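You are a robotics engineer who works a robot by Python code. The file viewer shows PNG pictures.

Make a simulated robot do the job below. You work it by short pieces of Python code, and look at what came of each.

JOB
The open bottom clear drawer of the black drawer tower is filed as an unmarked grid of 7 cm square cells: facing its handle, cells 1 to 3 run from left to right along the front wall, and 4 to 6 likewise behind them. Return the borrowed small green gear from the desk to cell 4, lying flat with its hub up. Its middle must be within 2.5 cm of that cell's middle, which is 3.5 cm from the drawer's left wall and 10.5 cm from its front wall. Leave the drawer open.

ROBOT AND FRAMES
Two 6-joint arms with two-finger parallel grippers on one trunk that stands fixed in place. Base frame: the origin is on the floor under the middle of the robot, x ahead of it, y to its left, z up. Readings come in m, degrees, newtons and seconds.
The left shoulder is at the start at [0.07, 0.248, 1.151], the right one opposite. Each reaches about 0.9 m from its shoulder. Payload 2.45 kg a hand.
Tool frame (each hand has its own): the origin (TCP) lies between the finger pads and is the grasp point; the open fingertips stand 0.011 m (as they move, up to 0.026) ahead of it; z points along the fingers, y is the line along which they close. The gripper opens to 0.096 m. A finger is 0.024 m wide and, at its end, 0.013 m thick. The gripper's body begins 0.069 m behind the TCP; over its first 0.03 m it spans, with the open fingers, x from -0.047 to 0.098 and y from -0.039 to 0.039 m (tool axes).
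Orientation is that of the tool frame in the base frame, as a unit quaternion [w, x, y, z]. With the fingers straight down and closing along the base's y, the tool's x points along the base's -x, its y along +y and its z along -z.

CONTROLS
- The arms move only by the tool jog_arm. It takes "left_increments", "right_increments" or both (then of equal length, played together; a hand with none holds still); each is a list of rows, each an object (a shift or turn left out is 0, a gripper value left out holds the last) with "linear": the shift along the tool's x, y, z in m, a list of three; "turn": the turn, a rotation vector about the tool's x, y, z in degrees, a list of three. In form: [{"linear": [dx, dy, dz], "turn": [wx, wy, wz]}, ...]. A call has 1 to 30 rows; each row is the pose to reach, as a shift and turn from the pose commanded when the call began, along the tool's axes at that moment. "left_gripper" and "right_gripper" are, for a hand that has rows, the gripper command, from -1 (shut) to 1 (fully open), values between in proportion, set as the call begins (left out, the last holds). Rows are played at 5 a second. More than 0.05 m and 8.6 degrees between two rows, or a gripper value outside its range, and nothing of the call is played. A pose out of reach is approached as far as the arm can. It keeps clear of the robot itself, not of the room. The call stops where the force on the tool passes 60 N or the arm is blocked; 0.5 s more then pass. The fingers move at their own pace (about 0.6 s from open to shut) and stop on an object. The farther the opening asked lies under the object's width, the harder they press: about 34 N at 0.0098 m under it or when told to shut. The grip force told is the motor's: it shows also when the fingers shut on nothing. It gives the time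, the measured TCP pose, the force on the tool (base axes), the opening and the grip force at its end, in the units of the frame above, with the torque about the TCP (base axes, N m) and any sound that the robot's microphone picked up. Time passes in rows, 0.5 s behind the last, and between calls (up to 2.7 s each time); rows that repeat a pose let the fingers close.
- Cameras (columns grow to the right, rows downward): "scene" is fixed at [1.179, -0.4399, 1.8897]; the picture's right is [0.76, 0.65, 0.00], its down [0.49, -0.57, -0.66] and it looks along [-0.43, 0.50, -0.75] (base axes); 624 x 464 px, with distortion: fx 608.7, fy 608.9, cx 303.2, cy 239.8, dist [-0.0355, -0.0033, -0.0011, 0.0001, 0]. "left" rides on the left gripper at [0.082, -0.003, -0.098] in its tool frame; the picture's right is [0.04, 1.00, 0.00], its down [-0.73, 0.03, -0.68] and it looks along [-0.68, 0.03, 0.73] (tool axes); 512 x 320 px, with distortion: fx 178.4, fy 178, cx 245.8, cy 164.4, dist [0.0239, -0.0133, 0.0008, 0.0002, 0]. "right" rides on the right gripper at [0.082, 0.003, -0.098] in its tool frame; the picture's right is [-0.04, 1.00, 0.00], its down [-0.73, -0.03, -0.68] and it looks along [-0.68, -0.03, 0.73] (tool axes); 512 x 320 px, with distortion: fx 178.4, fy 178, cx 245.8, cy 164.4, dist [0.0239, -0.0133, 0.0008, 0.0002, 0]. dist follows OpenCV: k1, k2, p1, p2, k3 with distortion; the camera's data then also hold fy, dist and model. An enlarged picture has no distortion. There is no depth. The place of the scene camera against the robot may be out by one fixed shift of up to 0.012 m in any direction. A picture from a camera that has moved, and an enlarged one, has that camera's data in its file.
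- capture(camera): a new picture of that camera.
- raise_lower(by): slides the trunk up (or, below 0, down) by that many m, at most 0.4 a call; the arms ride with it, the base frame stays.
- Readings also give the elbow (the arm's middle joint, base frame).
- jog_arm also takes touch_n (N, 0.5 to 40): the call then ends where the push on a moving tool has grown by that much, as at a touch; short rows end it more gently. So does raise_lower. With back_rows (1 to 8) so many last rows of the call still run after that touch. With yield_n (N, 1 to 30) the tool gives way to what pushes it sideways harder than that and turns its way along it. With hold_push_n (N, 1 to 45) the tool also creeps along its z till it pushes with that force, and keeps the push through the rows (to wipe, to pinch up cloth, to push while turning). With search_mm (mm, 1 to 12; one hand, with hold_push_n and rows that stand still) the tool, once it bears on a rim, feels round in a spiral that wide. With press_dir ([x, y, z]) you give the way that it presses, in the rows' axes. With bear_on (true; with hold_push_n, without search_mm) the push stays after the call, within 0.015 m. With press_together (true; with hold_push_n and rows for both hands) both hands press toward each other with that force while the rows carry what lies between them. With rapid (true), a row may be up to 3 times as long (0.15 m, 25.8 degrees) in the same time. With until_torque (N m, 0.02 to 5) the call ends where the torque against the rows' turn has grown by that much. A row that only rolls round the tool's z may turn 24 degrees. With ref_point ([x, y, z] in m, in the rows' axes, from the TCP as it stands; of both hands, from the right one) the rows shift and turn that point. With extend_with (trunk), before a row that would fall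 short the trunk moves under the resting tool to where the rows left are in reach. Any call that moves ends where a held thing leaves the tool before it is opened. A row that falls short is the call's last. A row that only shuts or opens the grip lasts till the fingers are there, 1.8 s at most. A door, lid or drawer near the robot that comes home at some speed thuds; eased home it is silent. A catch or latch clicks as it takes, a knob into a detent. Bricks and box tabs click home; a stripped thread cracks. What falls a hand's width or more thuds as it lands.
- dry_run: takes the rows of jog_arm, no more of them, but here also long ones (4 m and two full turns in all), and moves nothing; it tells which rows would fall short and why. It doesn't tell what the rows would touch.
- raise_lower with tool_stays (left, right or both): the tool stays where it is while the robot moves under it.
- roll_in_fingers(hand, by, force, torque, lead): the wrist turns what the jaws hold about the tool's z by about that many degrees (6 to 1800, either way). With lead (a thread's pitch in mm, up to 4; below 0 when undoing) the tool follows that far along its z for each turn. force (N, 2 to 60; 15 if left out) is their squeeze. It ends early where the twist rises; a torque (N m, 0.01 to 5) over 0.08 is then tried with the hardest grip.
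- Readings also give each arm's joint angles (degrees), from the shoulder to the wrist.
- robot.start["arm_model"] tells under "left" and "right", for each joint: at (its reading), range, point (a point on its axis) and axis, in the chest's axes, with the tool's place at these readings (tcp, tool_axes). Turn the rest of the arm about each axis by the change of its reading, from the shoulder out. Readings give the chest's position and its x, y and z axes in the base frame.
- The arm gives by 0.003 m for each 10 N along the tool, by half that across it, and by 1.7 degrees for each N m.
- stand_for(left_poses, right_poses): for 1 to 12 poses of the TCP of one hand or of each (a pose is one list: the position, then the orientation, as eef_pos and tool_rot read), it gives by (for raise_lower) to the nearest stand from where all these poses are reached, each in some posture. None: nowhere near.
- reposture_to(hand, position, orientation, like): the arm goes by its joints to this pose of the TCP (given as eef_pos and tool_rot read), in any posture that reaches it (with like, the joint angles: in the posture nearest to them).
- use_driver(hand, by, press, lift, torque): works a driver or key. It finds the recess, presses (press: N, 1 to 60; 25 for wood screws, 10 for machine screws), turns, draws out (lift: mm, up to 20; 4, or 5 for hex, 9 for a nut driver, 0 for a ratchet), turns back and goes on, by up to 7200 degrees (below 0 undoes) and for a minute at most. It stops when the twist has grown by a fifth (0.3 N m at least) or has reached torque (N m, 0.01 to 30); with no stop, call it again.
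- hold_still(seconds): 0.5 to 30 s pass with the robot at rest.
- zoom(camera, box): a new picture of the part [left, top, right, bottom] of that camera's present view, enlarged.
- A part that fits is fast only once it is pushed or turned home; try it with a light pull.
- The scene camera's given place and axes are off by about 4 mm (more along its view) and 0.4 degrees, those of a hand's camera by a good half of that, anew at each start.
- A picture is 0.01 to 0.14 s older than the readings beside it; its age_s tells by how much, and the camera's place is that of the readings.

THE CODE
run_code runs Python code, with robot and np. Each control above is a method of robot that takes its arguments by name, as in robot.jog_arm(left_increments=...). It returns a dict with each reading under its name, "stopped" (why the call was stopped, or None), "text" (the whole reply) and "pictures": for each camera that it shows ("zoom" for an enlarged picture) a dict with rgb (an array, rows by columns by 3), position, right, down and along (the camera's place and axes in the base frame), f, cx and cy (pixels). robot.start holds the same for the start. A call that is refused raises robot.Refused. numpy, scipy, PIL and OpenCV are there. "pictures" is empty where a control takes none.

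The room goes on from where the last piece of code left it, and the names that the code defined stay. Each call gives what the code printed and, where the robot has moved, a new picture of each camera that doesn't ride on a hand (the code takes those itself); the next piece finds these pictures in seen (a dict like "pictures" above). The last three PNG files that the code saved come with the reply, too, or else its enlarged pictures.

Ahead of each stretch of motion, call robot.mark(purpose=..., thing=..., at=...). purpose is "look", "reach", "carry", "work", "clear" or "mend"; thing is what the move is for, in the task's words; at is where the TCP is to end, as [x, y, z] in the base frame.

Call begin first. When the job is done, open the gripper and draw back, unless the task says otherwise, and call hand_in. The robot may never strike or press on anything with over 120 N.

Request:
begin()

```text
The code runs in /workdir/runs/start0.
time: 0.0
left_eef_pos: [0.6809, 0.2483, 1.0665]
left_tool_rot: [0.0, -0.001, 1.0, 0.0]
left_ft_force: [-0.2, 0.1, 0.2]
left_wrist_torque: [0.02, 0.01, -0.01]
left_finger_gap: 0.0962
left_finger_force: 0.1
left_joint angles: [130.5, 0.0, 0.0, 63.9, 0.0, -66.3, 0.0]
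left_elbow: [0.3751, 0.2462, 1.3731]
right_eef_pos: [0.6791, -0.2493, 1.0096]
right_tool_rot: [-0.001, 0.0, 1.0, 0.0]
right_ft_force: [-0.4, 0.0, -0.6]
right_wrist_torque: [-0.01, -0.04, 0.02]
right_finger_gap: 0.096
right_finger_force: 0.1
right_joint angles: [126.7, 0.0, 0.0, 67.0, 0.0, -59.4, 0.0]
right_elbow: [0.3911, -0.2471, 1.3477]
trunk travel left (down, up): [-0.635, 0.205]
chest position: [0.0057, -0.0004, 1.1515]
chest axes: [[1.0, 0.0, -0.0049], [0.0, 1.0, 0.0], [0.0049, 0.0, 1.0]]
at 0 s; pictures: scene
```

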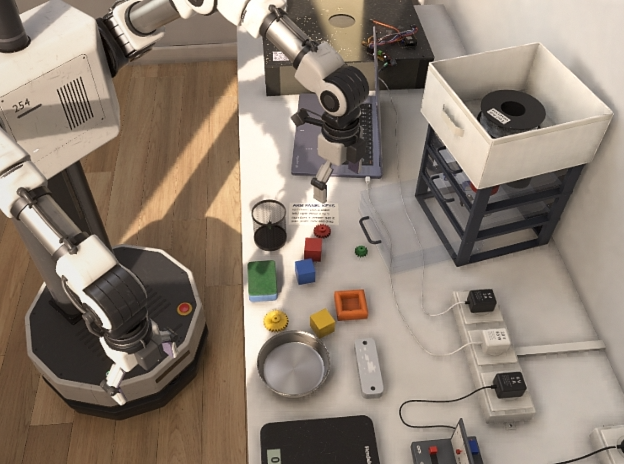

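```python
from PIL import Image
import cv2
print(robot.start.keys())
print(robot.start['arm_model'])
def sv(p,name,s=1):
    im=Image.fromarray(np.asarray(p['rgb']).astype(np.uint8))
    if s!=1: im=im.resize((int(im.width*s),int(im.height*s)),Image.LANCZOS)
    im.save(name)
z=robot.zoom(camera='scene',box=[330,160,490,290])
print(z['text'])
p=z['pictures']['zoom']; print({k:v for k,v in p.items() if k!='rgb'}, p['rgb'].shape)
Z1=p
sv(p,'z1.png')
l=robot.capture(camera='left'); L0=l['pictures']['left']; sv(L0,'l0.png',2)
print({k:v for k,v in L0.items() if k!='rgb'})
r=robot.capture(camera='right'); R0=r['pictures']['right']; sv(R0,'r0.png',2)
```

```text
dict_keys(['stopped', 'text', 'time', 'left_eef_pos', 'left_tool_rot', 'left_ft_force', 'left_wrist_torque', 'left_finger_gap', 'left_finger_force', 'left_joint angles', 'left_elbow', 'right_eef_pos', 'right_tool_rot', 'right_ft_force', 'right_wrist_torque', 'right_finger_gap', 'right_finger_force', 'right_joint angles', 'right_elbow', 'trunk travel left (down, up)', 'chest position', 'chest axes', 'pictures', 'arm_model'])
{'left': {'at': [130.49, 0.0, 0.0, 63.91, -0.01, -66.31, 0.02], 'range': [[-66.0, 170.0], [-23.0, 147.0], [0.0, 0.0], [2.0, 144.0], [-164.0, 164.0], [-115.0, 115.0], [-172.0, 172.0]], 'point': [[0.0643, 0.1759, 0.0006], [0.0643, 0.2482, 0.0006], [0.1497, 0.2482, 0.0742], [0.3692, 0.2482, 0.2225], [0.4729, 0.2482, 0.2119], [0.6675, 0.2482, 0.1288], [0.668, 0.2482, 0.0738]], 'axis': [[0.0, -1.0, 0.0], [-0.6531, 0.0, 0.7573], [0.0, 0.0, 0.0], [0.0, 1.0, 0.0], [-0.9196, 0.0, 0.3929], [-0.0001, -1.0, -0.0003], [-0.0096, -0.0003, 1.0]], 'slides': [False, False, False, False, False, False, False], 'tcp': [0.6695, 0.2483, -0.0778], 'tool_axes': [[-1.0, -0.0002, -0.0096], [-0.0002, 1.0, 0.0002], [0.0096, 0.0003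, -1.0]]}, 'right': {'at': [126.68, 0.01, 0.0, 67.03, -0.01, -59.43, 0.0], 'range': [[-66.0, 170.0], [-23.0, 147.0], [0.0, 0.0], [2.0, 144.0], [-164.0, 164.0], [-115.0, 115.0], [-172.0, 172.0]], 'point': [[0.0643, -0.1759, 0.0006], [0.0643, -0.2482, 0.0006], [0.1544, -0.2483, 0.0684], [0.3832, -0.2483, 0.2018], [0.485, -0.2483, 0.1787], [0.6681, -0.2483, 0.0727], [0.6686, -0.2483, 0.0177]], 'axis': [[0.0, -1.0, 0.0], [0.6013, 0.0, -0.799], [0.0, 0.0, 0.0], [0.0001, 1.0, 0.0001], [0.8654, 0.0, -0.501], [0.0, -1.0, 0.0], [0.0088, 0.0, -1.0]], 'slides': [False, False, False, False, False, False, False], 'tcp': [0.6699, -0.2483, -0.1339], 'tool_axes': [[-1.0, 0.0, -0.0088], [0.0, 1.0, 0.0], [0.0088, 0.0, -1.0]]}}
3.52 times; it has an f, cx and cy of its own
{'position': array([ 1.179 , -0.4399,  1.8897]), 'right': array([0.7635, 0.6458, 0.    ]), 'down': array([ 0.486 , -0.5746, -0.6585]), 'along': array([-0.4252,  0.5028, -0.7526]), 'f': 2140.1, 'cx': -64.9, 'cy': 281.0, 'age_s': 0.084} (458, 624, 3)
{'position': array([0.5977, 0.2447, 1.1641]), 'right': array([-0.0405,  0.9992,  0.0026]), 'down': array([0.7341, 0.0279, 0.6784]), 'along': array([ 0.6779,  0.0294, -0.7346]), 'f': 178.4, 'cx': 245.8, 'cy': 164.4, 'fy': 178.0, 'dist': array([ 0.0239, -0.0133,  0.0008,  0.0002,  0.    ]), 'model': 'radial', 'age_s': 0.041}
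at 0 s; pictures: z1.png, l0.png, r0.png
```

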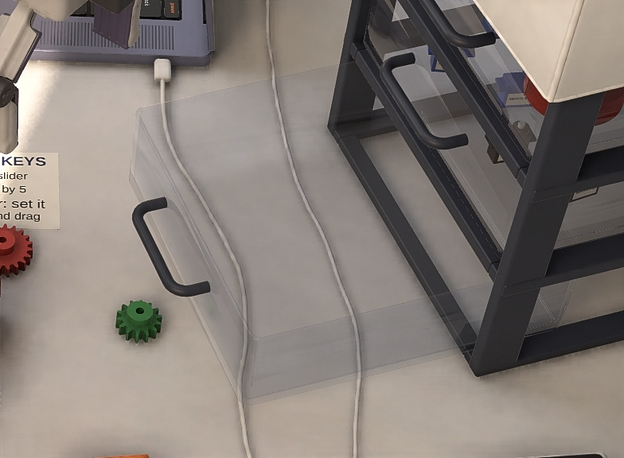

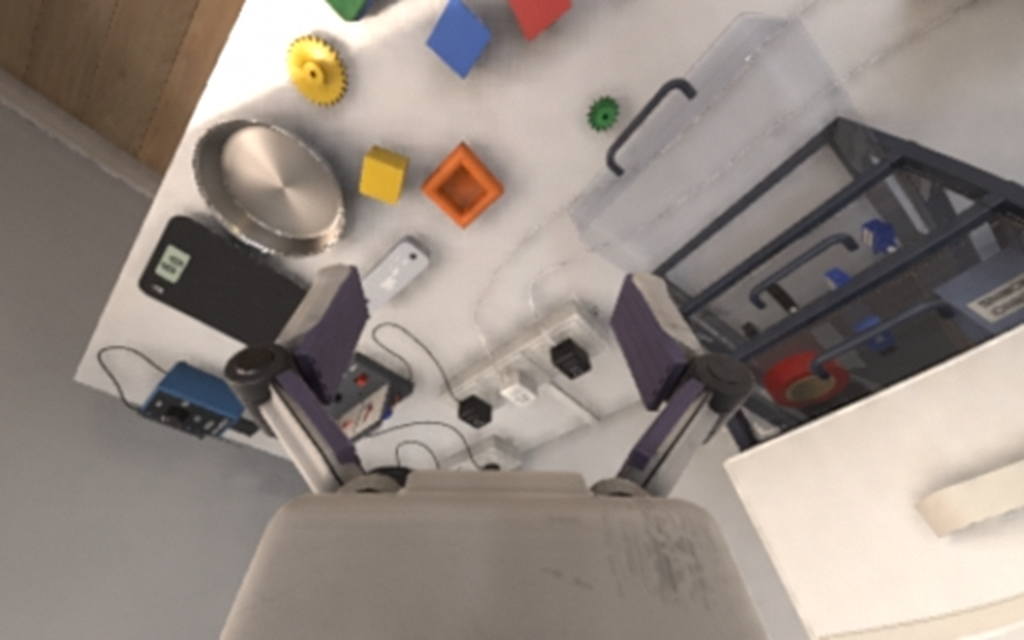

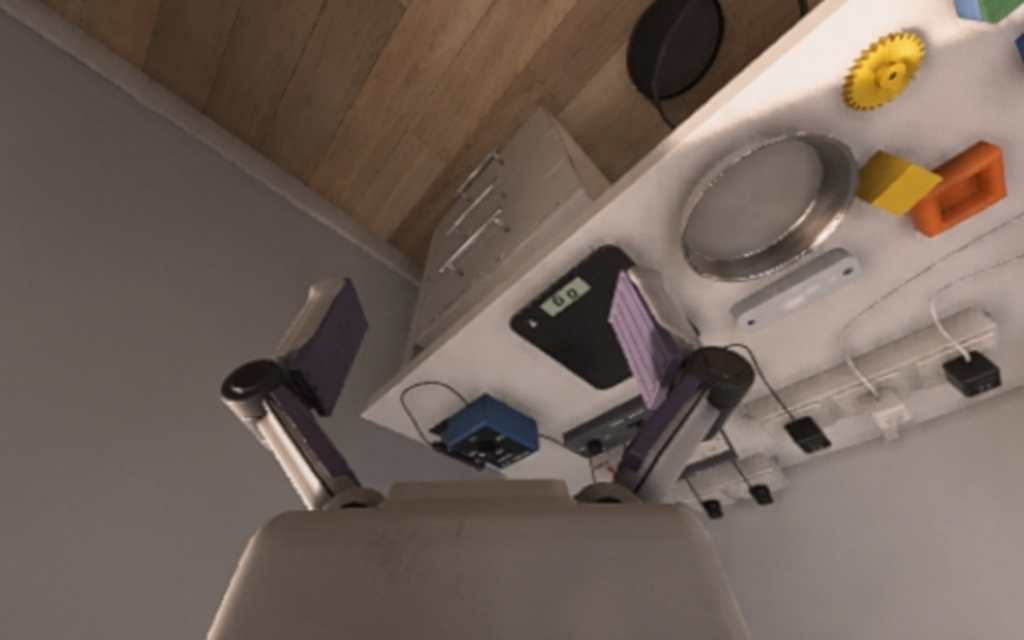

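```python
def zoom(cam,box,name,s=1):
    z=robot.zoom(camera=cam,box=box); p=z['pictures']['zoom']; sv(p,name,s); print(name,z['text'],p['rgb'].shape,{k:v for k,v in p.items() if k!='rgb'}); return p
Zs_g=zoom('scene',[340,230,382,272],'zs_g.png')
Zl_g=zoom('left',[275,30,328,83],'zl_g.png')
Zl_d=zoom('left',[270,0,450,160],'zl_d.png',2)
```

```text
zs_g.png 10.90 times; it has an f, cx and cy of its own (458, 624, 3) {'position': array([ 1.179 , -0.4399,  1.8897]), 'right': array([0.7635, 0.6458, 0.    ]), 'down': array([ 0.486 , -0.5746, -0.6585]), 'along': array([-0.4252,  0.5028, -0.7526]), 'f': 6635.4, 'cx': -318.5, 'cy': 106.9, 'age_s': 0.084}
zl_g.png 6.08 times; it has an f, cx and cy of its own (320, 512, 3) {'position': array([0.5977, 0.2447, 1.1641]), 'right': array([-0.0405,  0.9992,  0.0026]), 'down': array([0.7341, 0.0279, 0.6784]), 'along': array([ 0.6779,  0.0294, -0.7346]), 'f': 1085.1, 'cx': -80.2, 'cy': 813.1, 'age_s': 0.041}
zl_d.png 1.96 times; it has an f, cx and cy of its own (320, 512, 3) {'position': array([0.5977, 0.2447, 1.1641]), 'right': array([-0.0405,  0.9992,  0.0026]), 'down': array([0.7341, 0.0279, 0.6784]), 'along': array([ 0.6779,  0.0294, -0.7346]), 'f': 350.4, 'cx': 29.2, 'cy': 328.6, 'age_s': 0.041}
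at 0 s; pictures: zs_g.png, zl_g.png, zl_d.png
```

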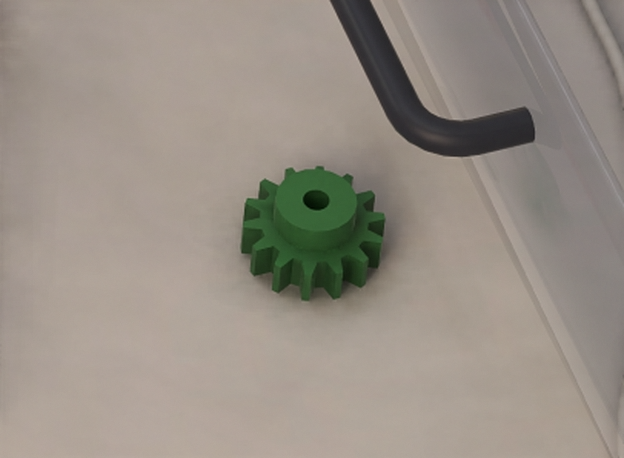

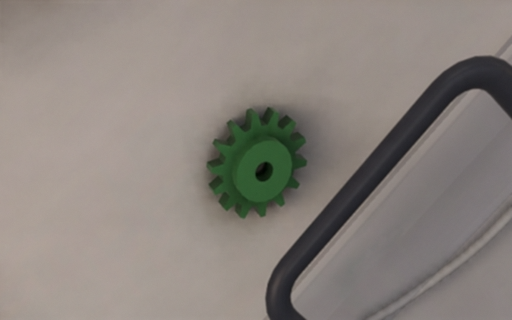

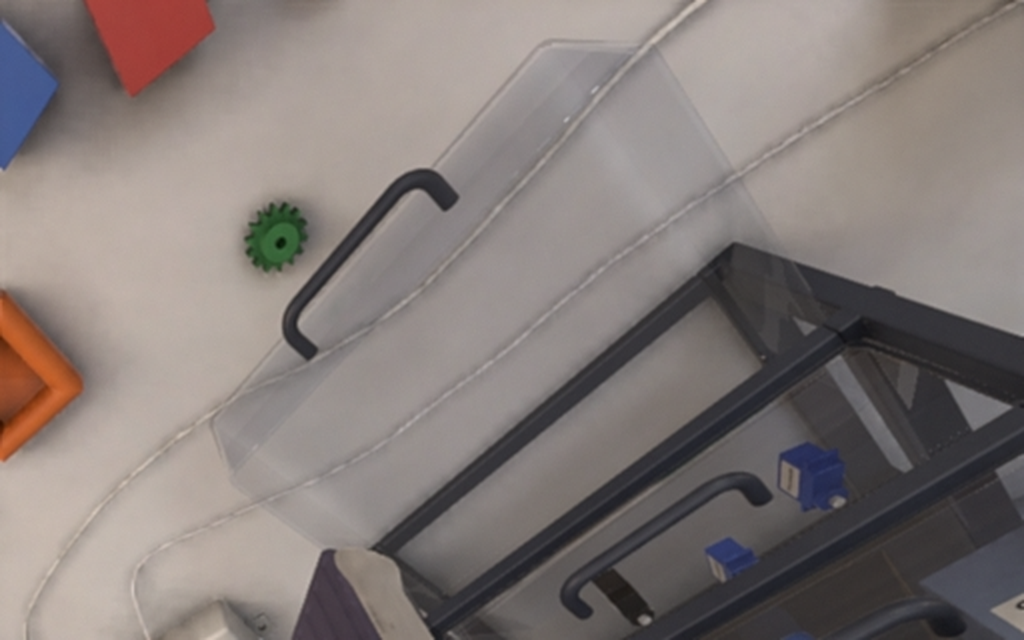

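```python
def ray(p,u,v):
    if 'dist' in p:
        K=np.array([[p['f'],0,p['cx']],[0,p['fy'],p['cy']],[0,0,1.]])
        x,y=cv2.undistortPoints(np.array([[[u,v]]],float),K,np.array(p['dist'],float))[0,0]
    else: x,y=(u-p['cx'])/p['f'],(v-p['cy'])/p['f']
    d=np.array(p['along'])+x*np.array(p['right'])+y*np.array(p['down'])
    return np.array(p['position']),d/np.linalg.norm(d)
def tri(*rs):
    A=np.zeros((3,3));b=np.zeros(3)
    for o,d in rs:
        M=np.eye(3)-np.outer(d,d);A+=M;b+=M@o
    X=np.linalg.solve(A,b)
    return X,[round(float(np.linalg.norm(np.cross(X-o,d))),4) for o,d in rs]
def onz(r,z):
    o,d=r; return o+d*(z-o[2])/d[2]
def proj(p,X):
    q=np.array(X)-p['position']; x,y,z=q@p['right'],q@p['down'],q@p['along']
    if 'dist' in p:
        K=np.array([[p['f'],0,p['cx']],[0,p['fy'],p['cy']],[0,0,1.]])
        return cv2.projectPoints(np.array([[x,y,z]]),np.zeros(3),np.zeros(3),K,np.array(p['dist'],float))[0][0,0]
    return np.array([p['cx']+p['f']*x/z,p['cy']+p['f']*y/z])
np.set_printoptions(precision=4,suppress=True)
print('gear hole top',tri(ray(Zs_g,316,199.5),ray(Zl_g,264,171.5)))
Zs_a=zoom('scene',[355,170,425,225],'zs_a.png',1.6)
Zs_b=zoom('scene',[365,230,435,285],'zs_b.png',1.6)
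Zs_c=zoom('scene',[405,150,505,280],'zs_c.png',1.6)
```

```text
gear hole top (array([0.6775, 0.3589, 0.7884]), [0.0057, 0.0057])
zs_a.png 8.34 times; it has an f, cx and cy of its own (458, 624, 3) {'position': array([ 1.179 , -0.4399,  1.8897]), 'right': array([0.7635, 0.6458, 0.    ]), 'down': array([ 0.486 , -0.5746, -0.6585]), 'along': array([-0.4252,  0.5028, -0.7526]), 'f': 5073.6, 'cx': -412.5, 'cy': 581.8, 'age_s': 0.084}
zs_b.png 8.32 times; it has an f, cx and cy of its own (458, 624, 3) {'position': array([ 1.179 , -0.4399,  1.8897]), 'right': array([0.7635, 0.6458, 0.    ]), 'down': array([ 0.486 , -0.5746, -0.6585]), 'along': array([-0.4252,  0.5028, -0.7526]), 'f': 5065.8, 'cx': -495.2, 'cy': 81.6, 'age_s': 0.084}
zs_c.png 3.51 times; it has an f, cx and cy of its own (458, 624, 3) {'position': array([ 1.179 , -0.4399,  1.8897]), 'right': array([0.7635, 0.6458, 0.    ]), 'down': array([ 0.486 , -0.5746, -0.6585]), 'along': array([-0.4252,  0.5028, -0.7526]), 'f': 2138.6, 'cx': -223.1, 'cy': 316.2, 'age_s': 0.084}
at 0 s; pictures: zs_a.png, zs_b.png, zs_c.png
```

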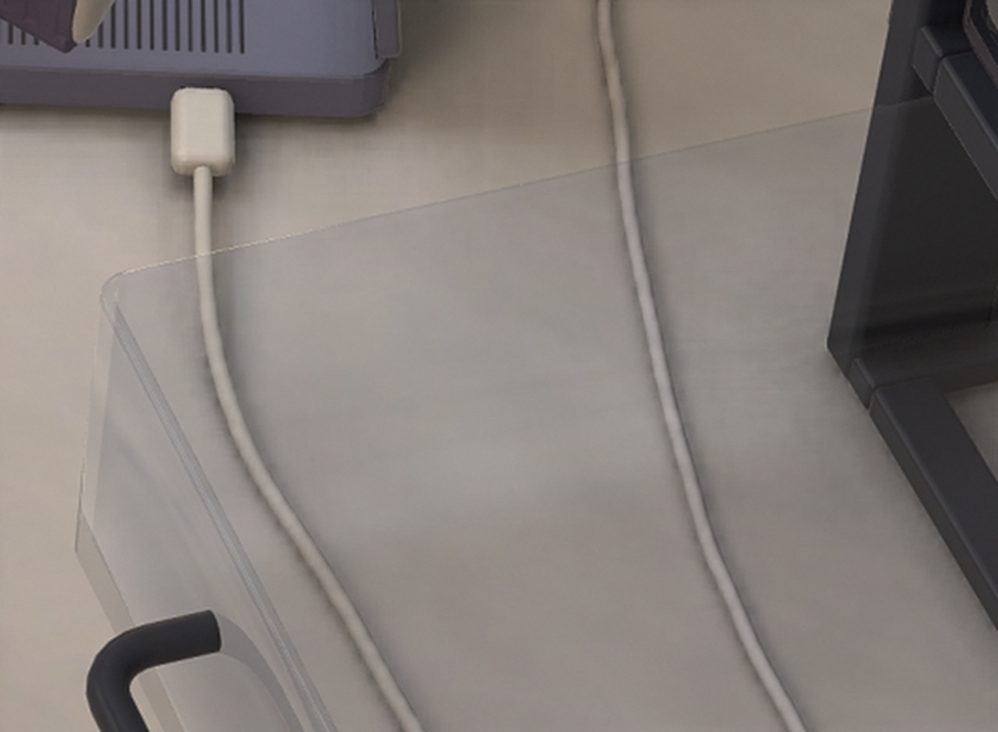

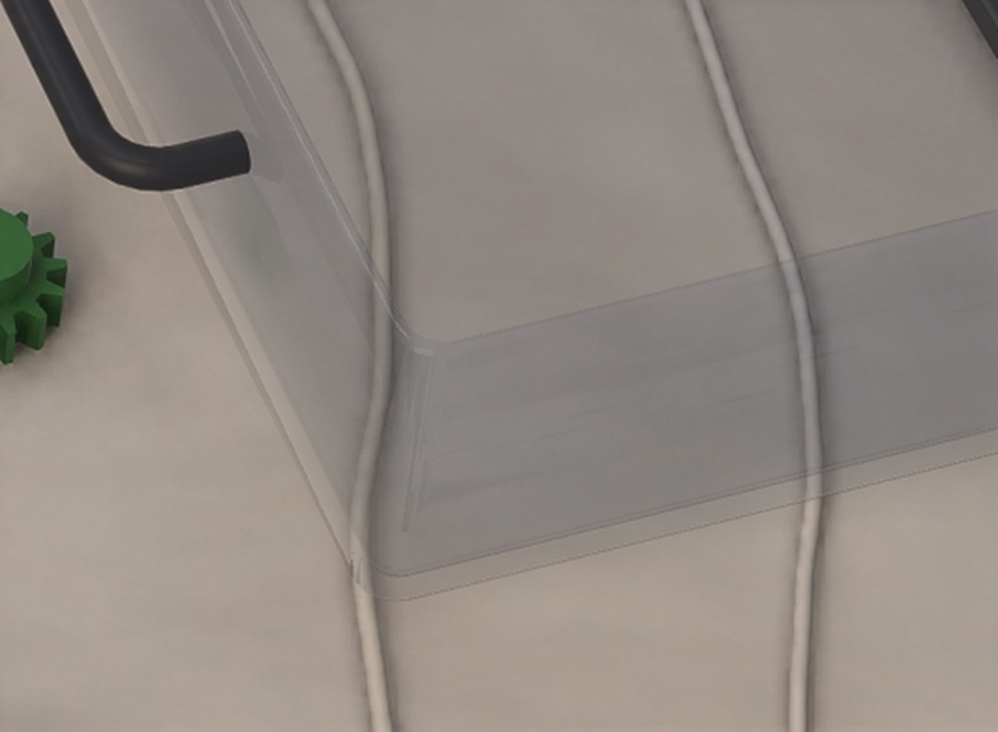

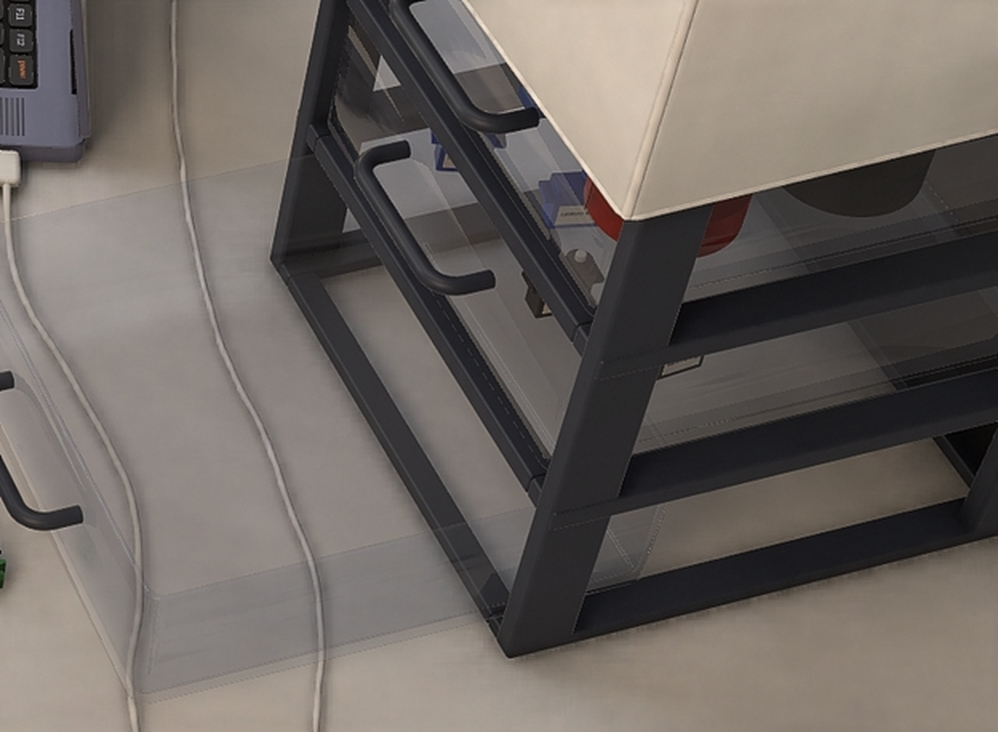

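```python
Zl_a=zoom('left',[340,0,436,70],'zl_a.png',2)
Zl_b=zoom('left',[270,70,366,145],'zl_b.png',2)
Zl_c=zoom('left',[350,40,512,240],'zl_c.png',2)
```

```text
zl_a.png 4.42 times; it has an f, cx and cy of its own (320, 512, 3) {'position': array([0.5977, 0.2447, 1.1641]), 'right': array([-0.0405,  0.9992,  0.0026]), 'down': array([0.7341, 0.0279, 0.6784]), 'along': array([ 0.6779,  0.0294, -0.7346]), 'f': 788.5, 'cx': -373.3, 'cy': 734.4, 'age_s': 0.041}
zl_b.png 4.28 times; it has an f, cx and cy of its own (320, 512, 3) {'position': array([0.5977, 0.2447, 1.1641]), 'right': array([-0.0405,  0.9992,  0.0026]), 'down': array([0.7341, 0.0279, 0.6784]), 'along': array([ 0.6779,  0.0294, -0.7346]), 'f': 763.9, 'cx': -50.7, 'cy': 402.9, 'age_s': 0.041}
zl_c.png 1.53 times; it has an f, cx and cy of its own (320, 512, 3) {'position': array([0.5977, 0.2447, 1.1641]), 'right': array([-0.0405,  0.9992,  0.0026]), 'down': array([0.7341, 0.0279, 0.6784]), 'along': array([ 0.6779,  0.0294, -0.7346]), 'f': 273.6, 'cx': -7.6, 'cy': 201.6, 'age_s': 0.041}
at 0 s; pictures: zl_a.png, zl_b.png, zl_c.png
```

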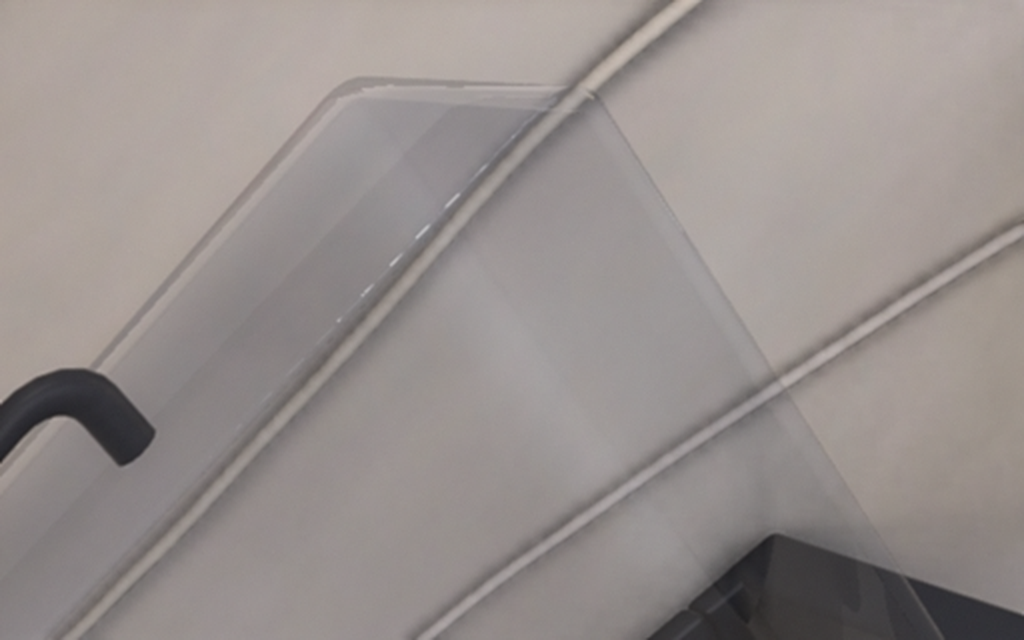

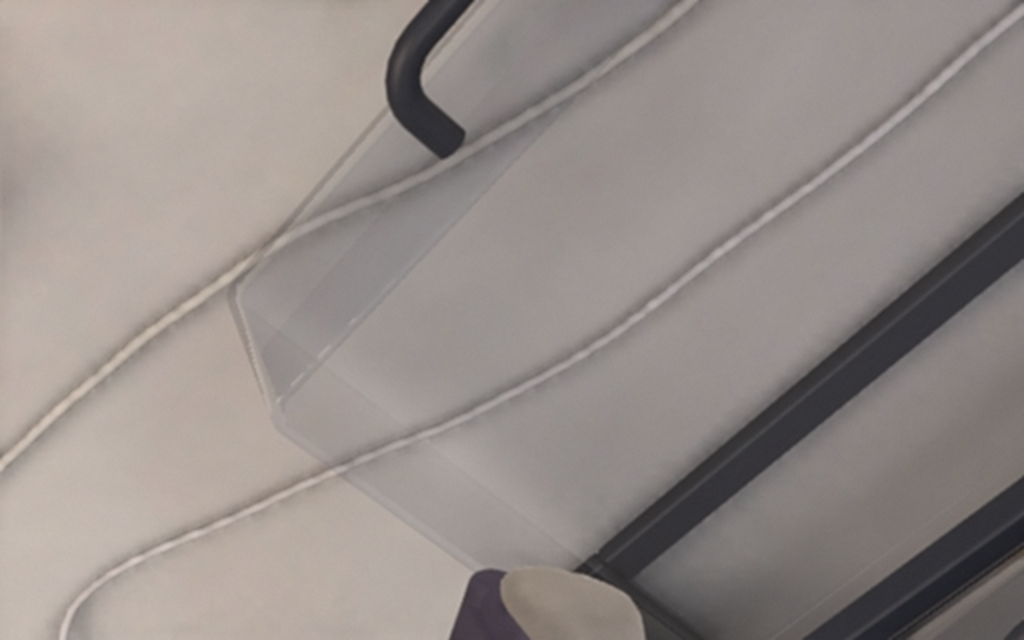

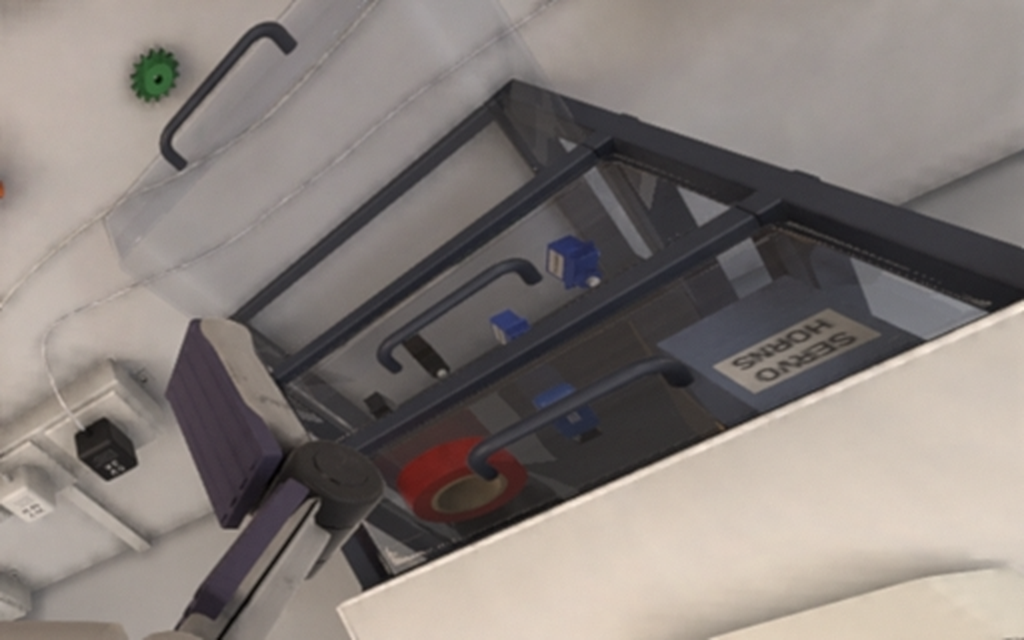

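```python
def R(p,u,v,s=1): return ray(p,(u+0.5)/s-0.5,(v+0.5)/s-0.5)
S0=robot.start['pictures']['scene']
pairs={
'gear':(R(Zs_g,316,199.5),R(Zl_g,264,171.5)),
'handleL':(R(Zs_a,217,631,1.6),R(Zl_a,139,449,2)),
'handleR':(R(Zs_b,246,151,1.6),R(Zl_b,454,146,2)),
'topFL':(R(Zs_a,107,280,1.6),R(Zl_a,590,92,2)),
'botFL':(R(Zs_a,80,545,1.6),R(Zl_a,350,80,2)),
'topFR':(R(Zs_b,420,345,1.6),R(Zl_b,275,420,2)),
'botFR':(R(Zs_b,375,595,1.6),R(Zl_b,230,295,2)),
'towerFLfoot':(R(Zs_a,828,347,1.6),R(Zl_a,775,535,2)),
'h2L':(R(Zs_c,408,150,1.6),R(Zl_c,533,278,2)),
'h2R':(R(Zs_c,492,280,1.6),R(Zl_c,394,369,2)),
'h3R':(R(Zs_c,536,117,1.6),R(Zl_c,491,474,2)),
}
for k,v in pairs.items():
    X,e=tri(*v); 
    n=np.cross(v[0][1],v[1][1]);n/=np.linalg.norm(n)
    print(k,X,e,n*((v[1][0]-v[0][0])@n))
Zs_t=zoom('scene',[400,30,624,280],'zs_t.png',2)
Zs_m=zoom('scene',[240,180,400,340],'zs_m.png',2)
Zs_h=zoom('scene',[270,50,400,210],'zs_h.png',2)
```

```text
gear [0.6775 0.3589 0.7884] [0.0057, 0.0057] [-0.0059 -0.0089 -0.0038]
handleL [0.6527 0.4156 0.8298] [0.0075, 0.0075] [-0.0061 -0.012  -0.0068]
handleR [0.7164 0.3775 0.8238] [0.0071, 0.0071] [-0.0059 -0.0113 -0.0062]
topFL [0.6007 0.4499 0.8581] [0.0075, 0.0075] [-0.0049 -0.012  -0.0077]
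botFL [0.6018 0.4469 0.7935] [0.0073, 0.0073] [-0.0064 -0.0116 -0.0061]
topFR [0.7725 0.3458 0.844 ] [0.0067, 0.0067] [-0.0054 -0.0108 -0.0061]
botFR [0.7723 0.3456 0.7771] [0.0064, 0.0064] [-0.0059 -0.0102 -0.0051]
towerFLfoot [0.6713 0.6005 0.767 ] [0.0105, 0.0105] [-0.0019 -0.0157 -0.0138]
h2L [0.7414 0.5682 0.8984] [0.0114, 0.0114] [ 0.0019 -0.0154 -0.0167]
h2R [0.808  0.5231 0.9002] [0.0107, 0.0107] [ 0.0001 -0.0153 -0.0151]
h3R [0.8086 0.5279 0.9854] [0.0104, 0.0104] [ 0.0034 -0.0132 -0.0157]
zs_t.png 1.81 times; it has an f, cx and cy of its own (458, 624, 3) {'position': array([ 1.179 , -0.4399,  1.8897]), 'right': array([0.7635, 0.6458, 0.    ]), 'down': array([ 0.486 , -0.5746, -0.6585]), 'along': array([-0.4252,  0.5028, -0.7526]), 'f': 1101.9, 'cx': 23.5, 'cy': 384.5, 'age_s': 0.084}
zs_m.png 2.86 times; it has an f, cx and cy of its own (458, 624, 3) {'position': array([ 1.179 , -0.4399,  1.8897]), 'right': array([0.7635, 0.6458, 0.    ]), 'down': array([ 0.486 , -0.5746, -0.6585]), 'along': array([-0.4252,  0.5028, -0.7526]), 'f': 1741.2, 'cx': 263.7, 'cy': 171.0, 'age_s': 0.084}
zs_h.png 2.86 times; it has an f, cx and cy of its own (458, 624, 3) {'position': array([ 1.179 , -0.4399,  1.8897]), 'right': array([0.7635, 0.6458, 0.    ]), 'down': array([ 0.486 , -0.5746, -0.6585]), 'along': array([-0.4252,  0.5028, -0.7526]), 'f': 1738.4, 'cx': 220.8, 'cy': 543.4, 'age_s': 0.084}
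at 0 s; pictures: zs_t.png, zs_m.png, zs_h.png
```

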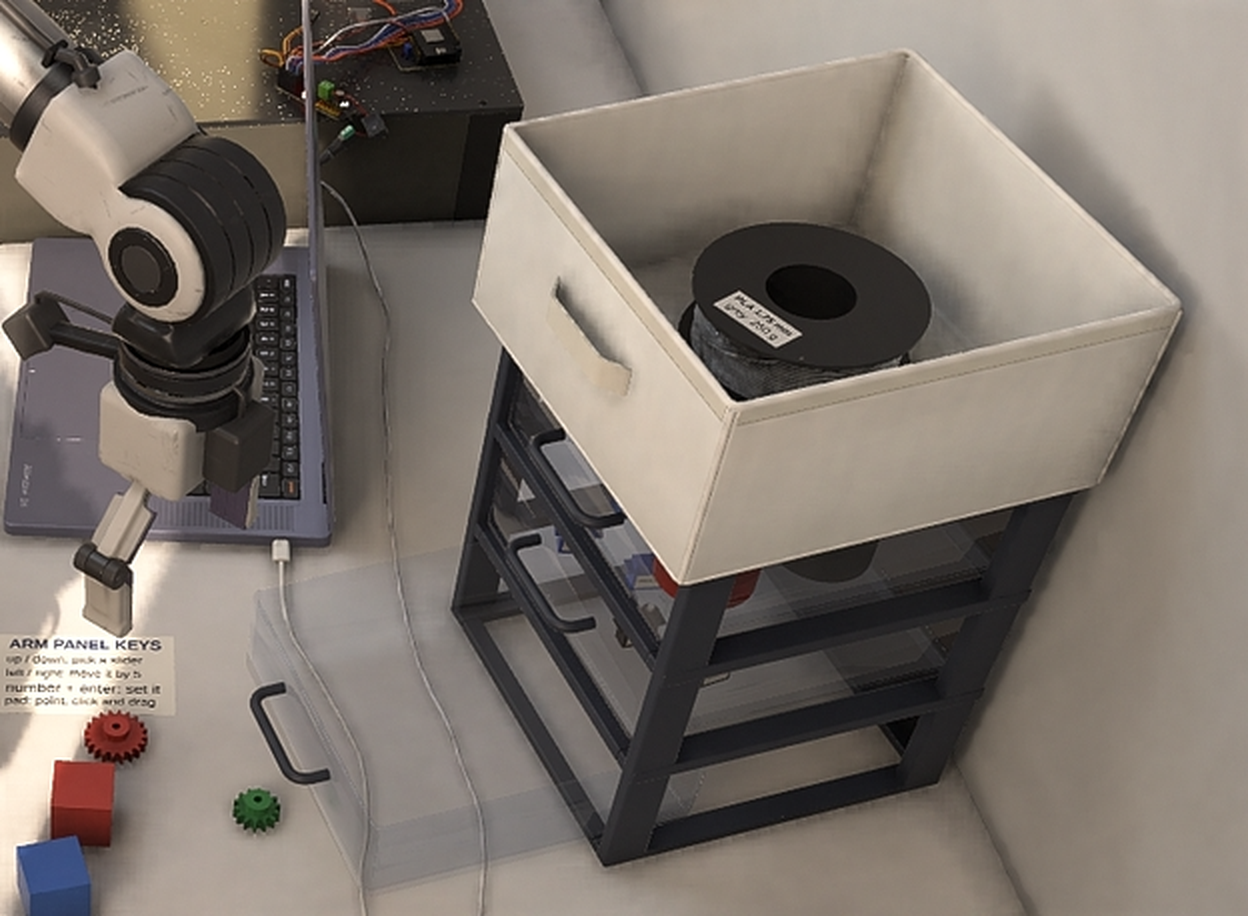

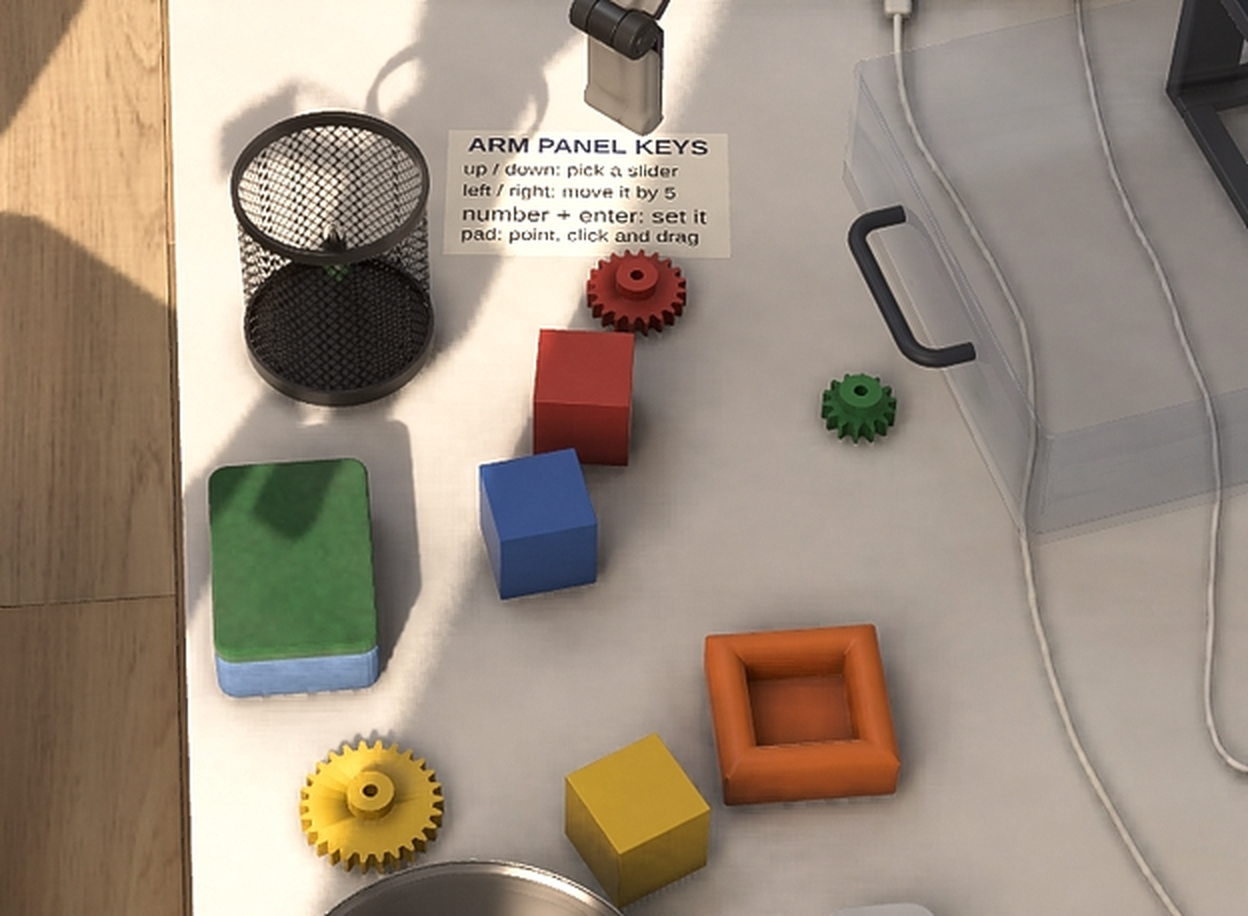

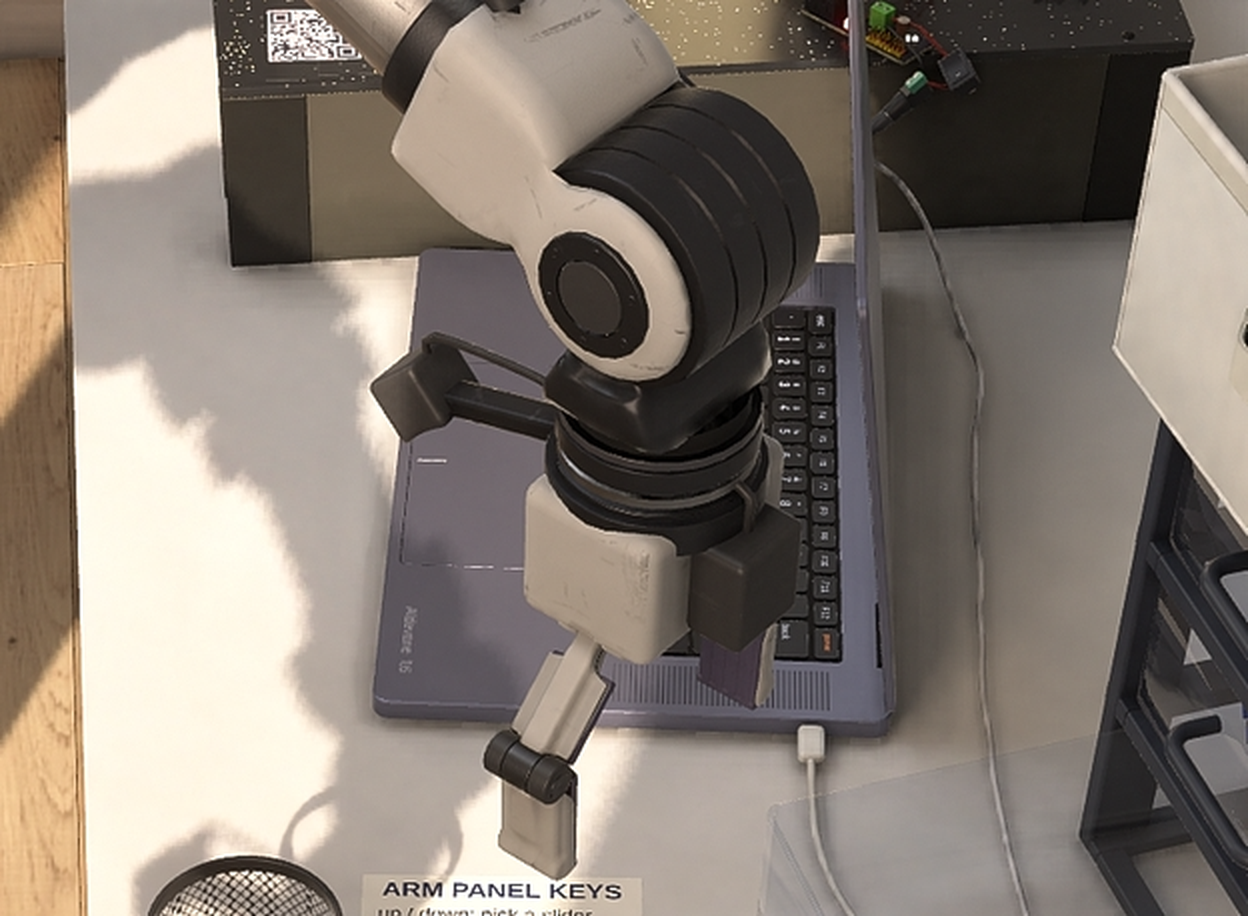

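```python
Zl_m=zoom('left',[130,0,300,130],'zl_m.png',2.5)
Zr_m=zoom('right',[400,0,512,130],'zr_m.png',2.5)
Zs_p=zoom('scene',[245,190,300,255],'zs_p.png',1.5)
```

```text
zl_m.png 2.47 times; it has an f, cx and cy of its own (320, 512, 3) {'position': array([0.5977, 0.2447, 1.1641]), 'right': array([-0.0405,  0.9992,  0.0026]), 'down': array([0.7341, 0.0279, 0.6784]), 'along': array([ 0.6779,  0.0294, -0.7346]), 'f': 441.0, 'cx': 331.1, 'cy': 404.7, 'age_s': 0.041}
zr_m.png 2.12 times; it has an f, cx and cy of its own (320, 512, 3) {'position': array([ 0.5976, -0.2446,  1.1062]), 'right': array([0.0404, 0.9992, 0.0009]), 'down': array([ 0.7342, -0.0303,  0.6783]), 'along': array([ 0.6778, -0.0267, -0.7348]), 'f': 377.7, 'cx': -205.2, 'cy': 392.3, 'age_s': 0.036}
zs_p.png 7.05 times; it has an f, cx and cy of its own (458, 624, 3) {'position': array([ 1.179 , -0.4399,  1.8897]), 'right': array([0.7635, 0.6458, 0.    ]), 'down': array([ 0.486 , -0.5746, -0.6585]), 'along': array([-0.4252,  0.5028, -0.7526]), 'f': 4294.0, 'cx': 528.5, 'cy': 350.9, 'age_s': 0.084}
at 0 s; pictures: zl_m.png, zr_m.png, zs_p.png
```

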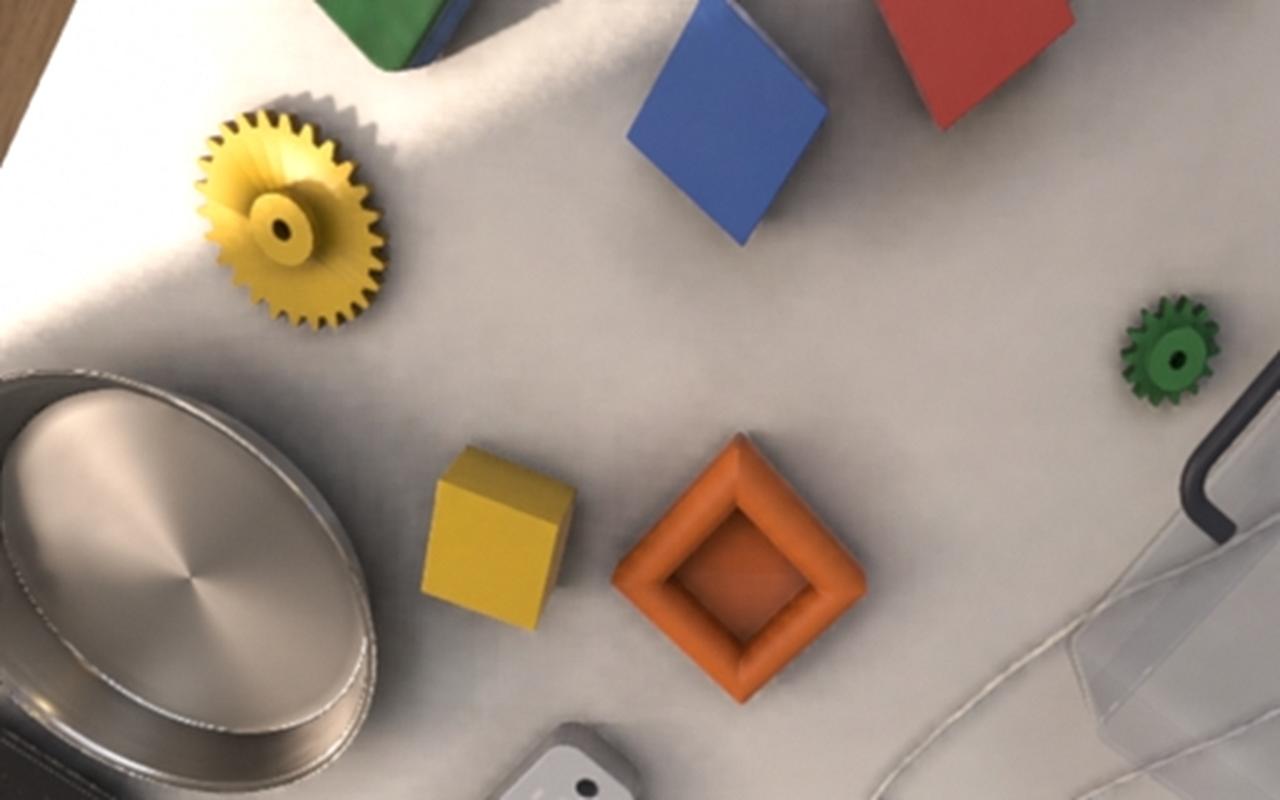

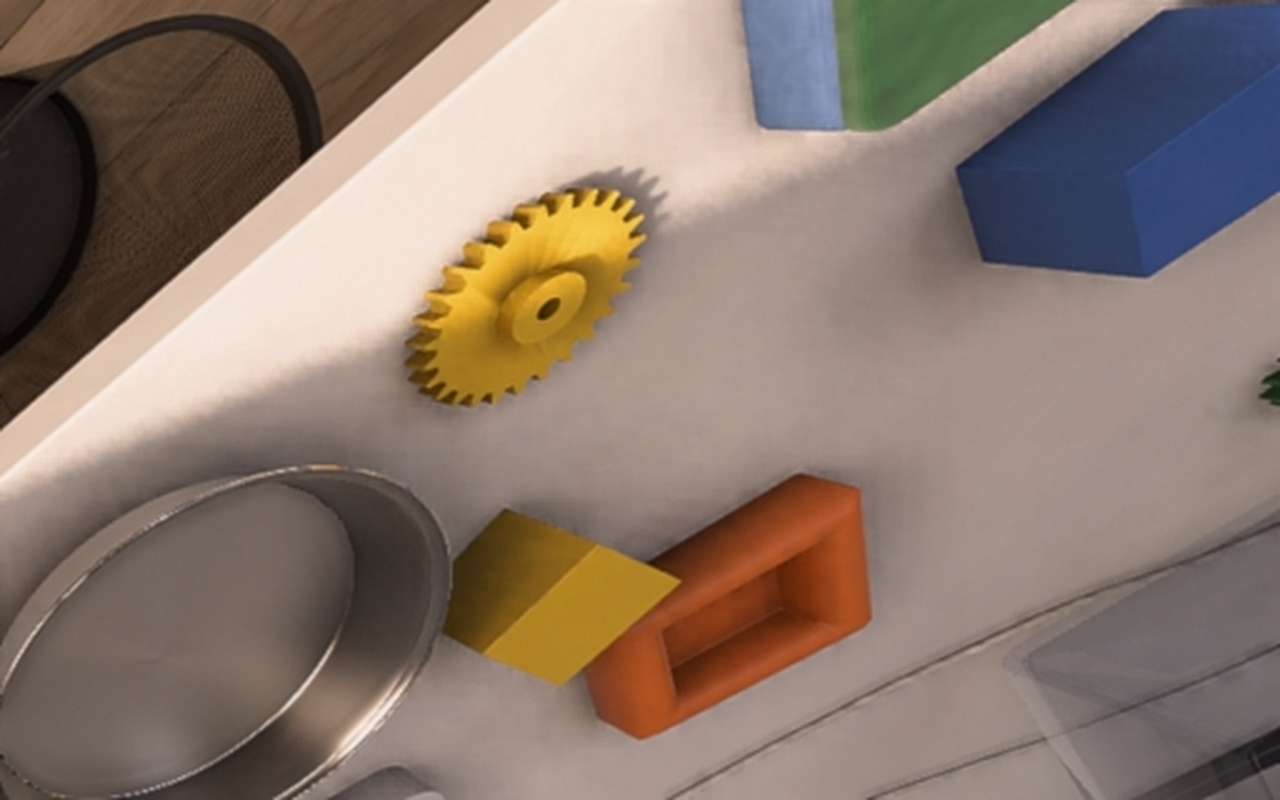

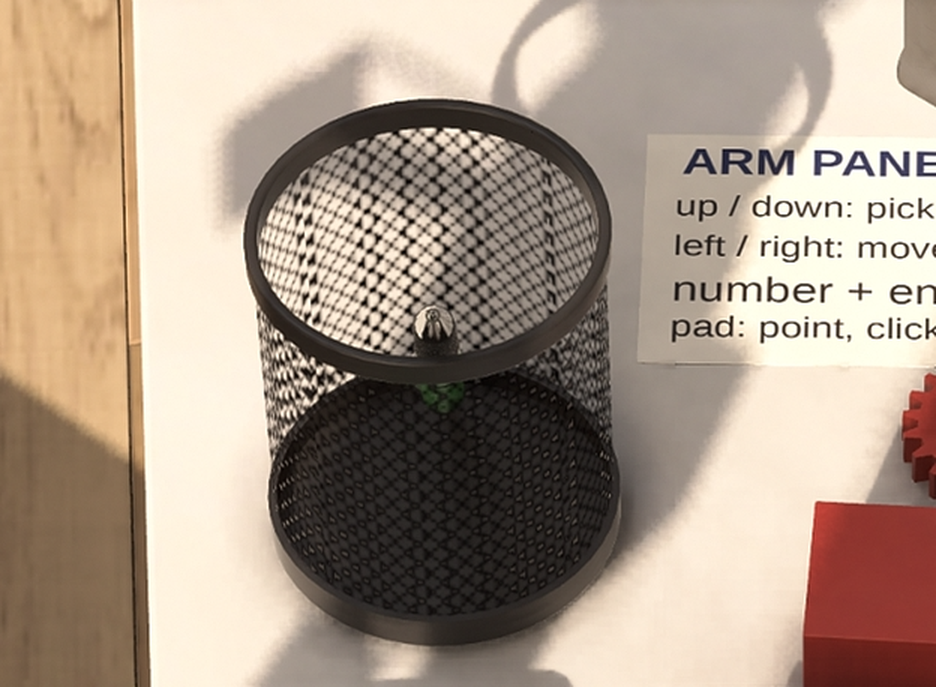

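```python
from scipy.optimize import least_squares
from scipy.spatial.transform import Rotation as Rot
def q2R(q): return Rot.from_quat([q[1],q[2],q[3],q[0]]).as_matrix()
def R2q(M):
    q=Rot.from_matrix(M).as_quat(); return [q[3],q[0],q[1],q[2]]
st=robot.start
Zs_f=zoom('scene',[305,150,360,200],'zs_f.png',1.5)
Zs_f2=zoom('scene',[95,345,175,410],'zs_f2.png',1.5)
for hand,Z in (('left',Zs_f),('right',Zs_f2)):
    P=np.array(st[hand+'_eef_pos']);M=q2R(st[hand+'_tool_rot'])
    im=np.array(Image.fromarray(Z['rgb']).resize((1248,916),Image.LANCZOS))
    for sx in(-1,1):
        for y in(-.061,-.048,.048,.061):
            uv=(proj(Z,P+M@np.array([sx*.012,y,.011]))+.5)*2-.5
            print(hand,sx,y,uv)
            cv2.circle(im,tuple(int(round(a)) for a in uv),3,(255,0,0),-1)
    Image.fromarray(im).save(hand+'_f.png')
```

```text
zs_f.png 9.17 times; it has an f, cx and cy of its own (458, 624, 3) {'position': array([ 1.179 , -0.4399,  1.8897]), 'right': array([0.7635, 0.6458, 0.    ]), 'down': array([ 0.486 , -0.5746, -0.6585]), 'along': array([-0.4252,  0.5028, -0.7526]), 'f': 5580.0, 'cx': 43.1, 'cy': 823.0, 'age_s': 0.084}
zs_f2.png 6.94 times; it has an f, cx and cy of its own (458, 624, 3) {'position': array([ 1.179 , -0.4399,  1.8897]), 'right': array([0.7635, 0.6458, 0.    ]), 'down': array([ 0.486 , -0.5746, -0.6585]), 'along': array([-0.4252,  0.5028, -0.7526]), 'f': 4222.5, 'cx': 1485.9, 'cy': -732.1, 'age_s': 0.084}
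left -1 -0.061 [ 416.8642 1187.729 ]
left -1 -0.048 [ 495.8259 1118.1147]
left -1 0.048 [1052.3569  627.4658]
left -1 0.061 [1124.3048  564.035 ]
left 1 -0.061 [ 237.38   1079.8057]
left 1 -0.048 [ 316.66   1011.4047]
left 1 0.048 [875.6578 529.1141]
left 1 0.061 [947.9532 466.7393]
right -1 -0.061 [ 386.4568 1000.1541]
right -1 -0.048 [478.8963 916.7836]
right -1 0.048 [1124.0436  334.9309]
right -1 0.061 [1206.6413  260.4367]
right 1 -0.061 [251.735  870.2862]
right 1 -0.048 [344.1126 788.6831]
right 1 0.048 [989.2059 218.8311]
right 1 0.061 [1071.8445  145.8312]
at 0 s; pictures: zs_f2.png, left_f.png, right_f.png
```

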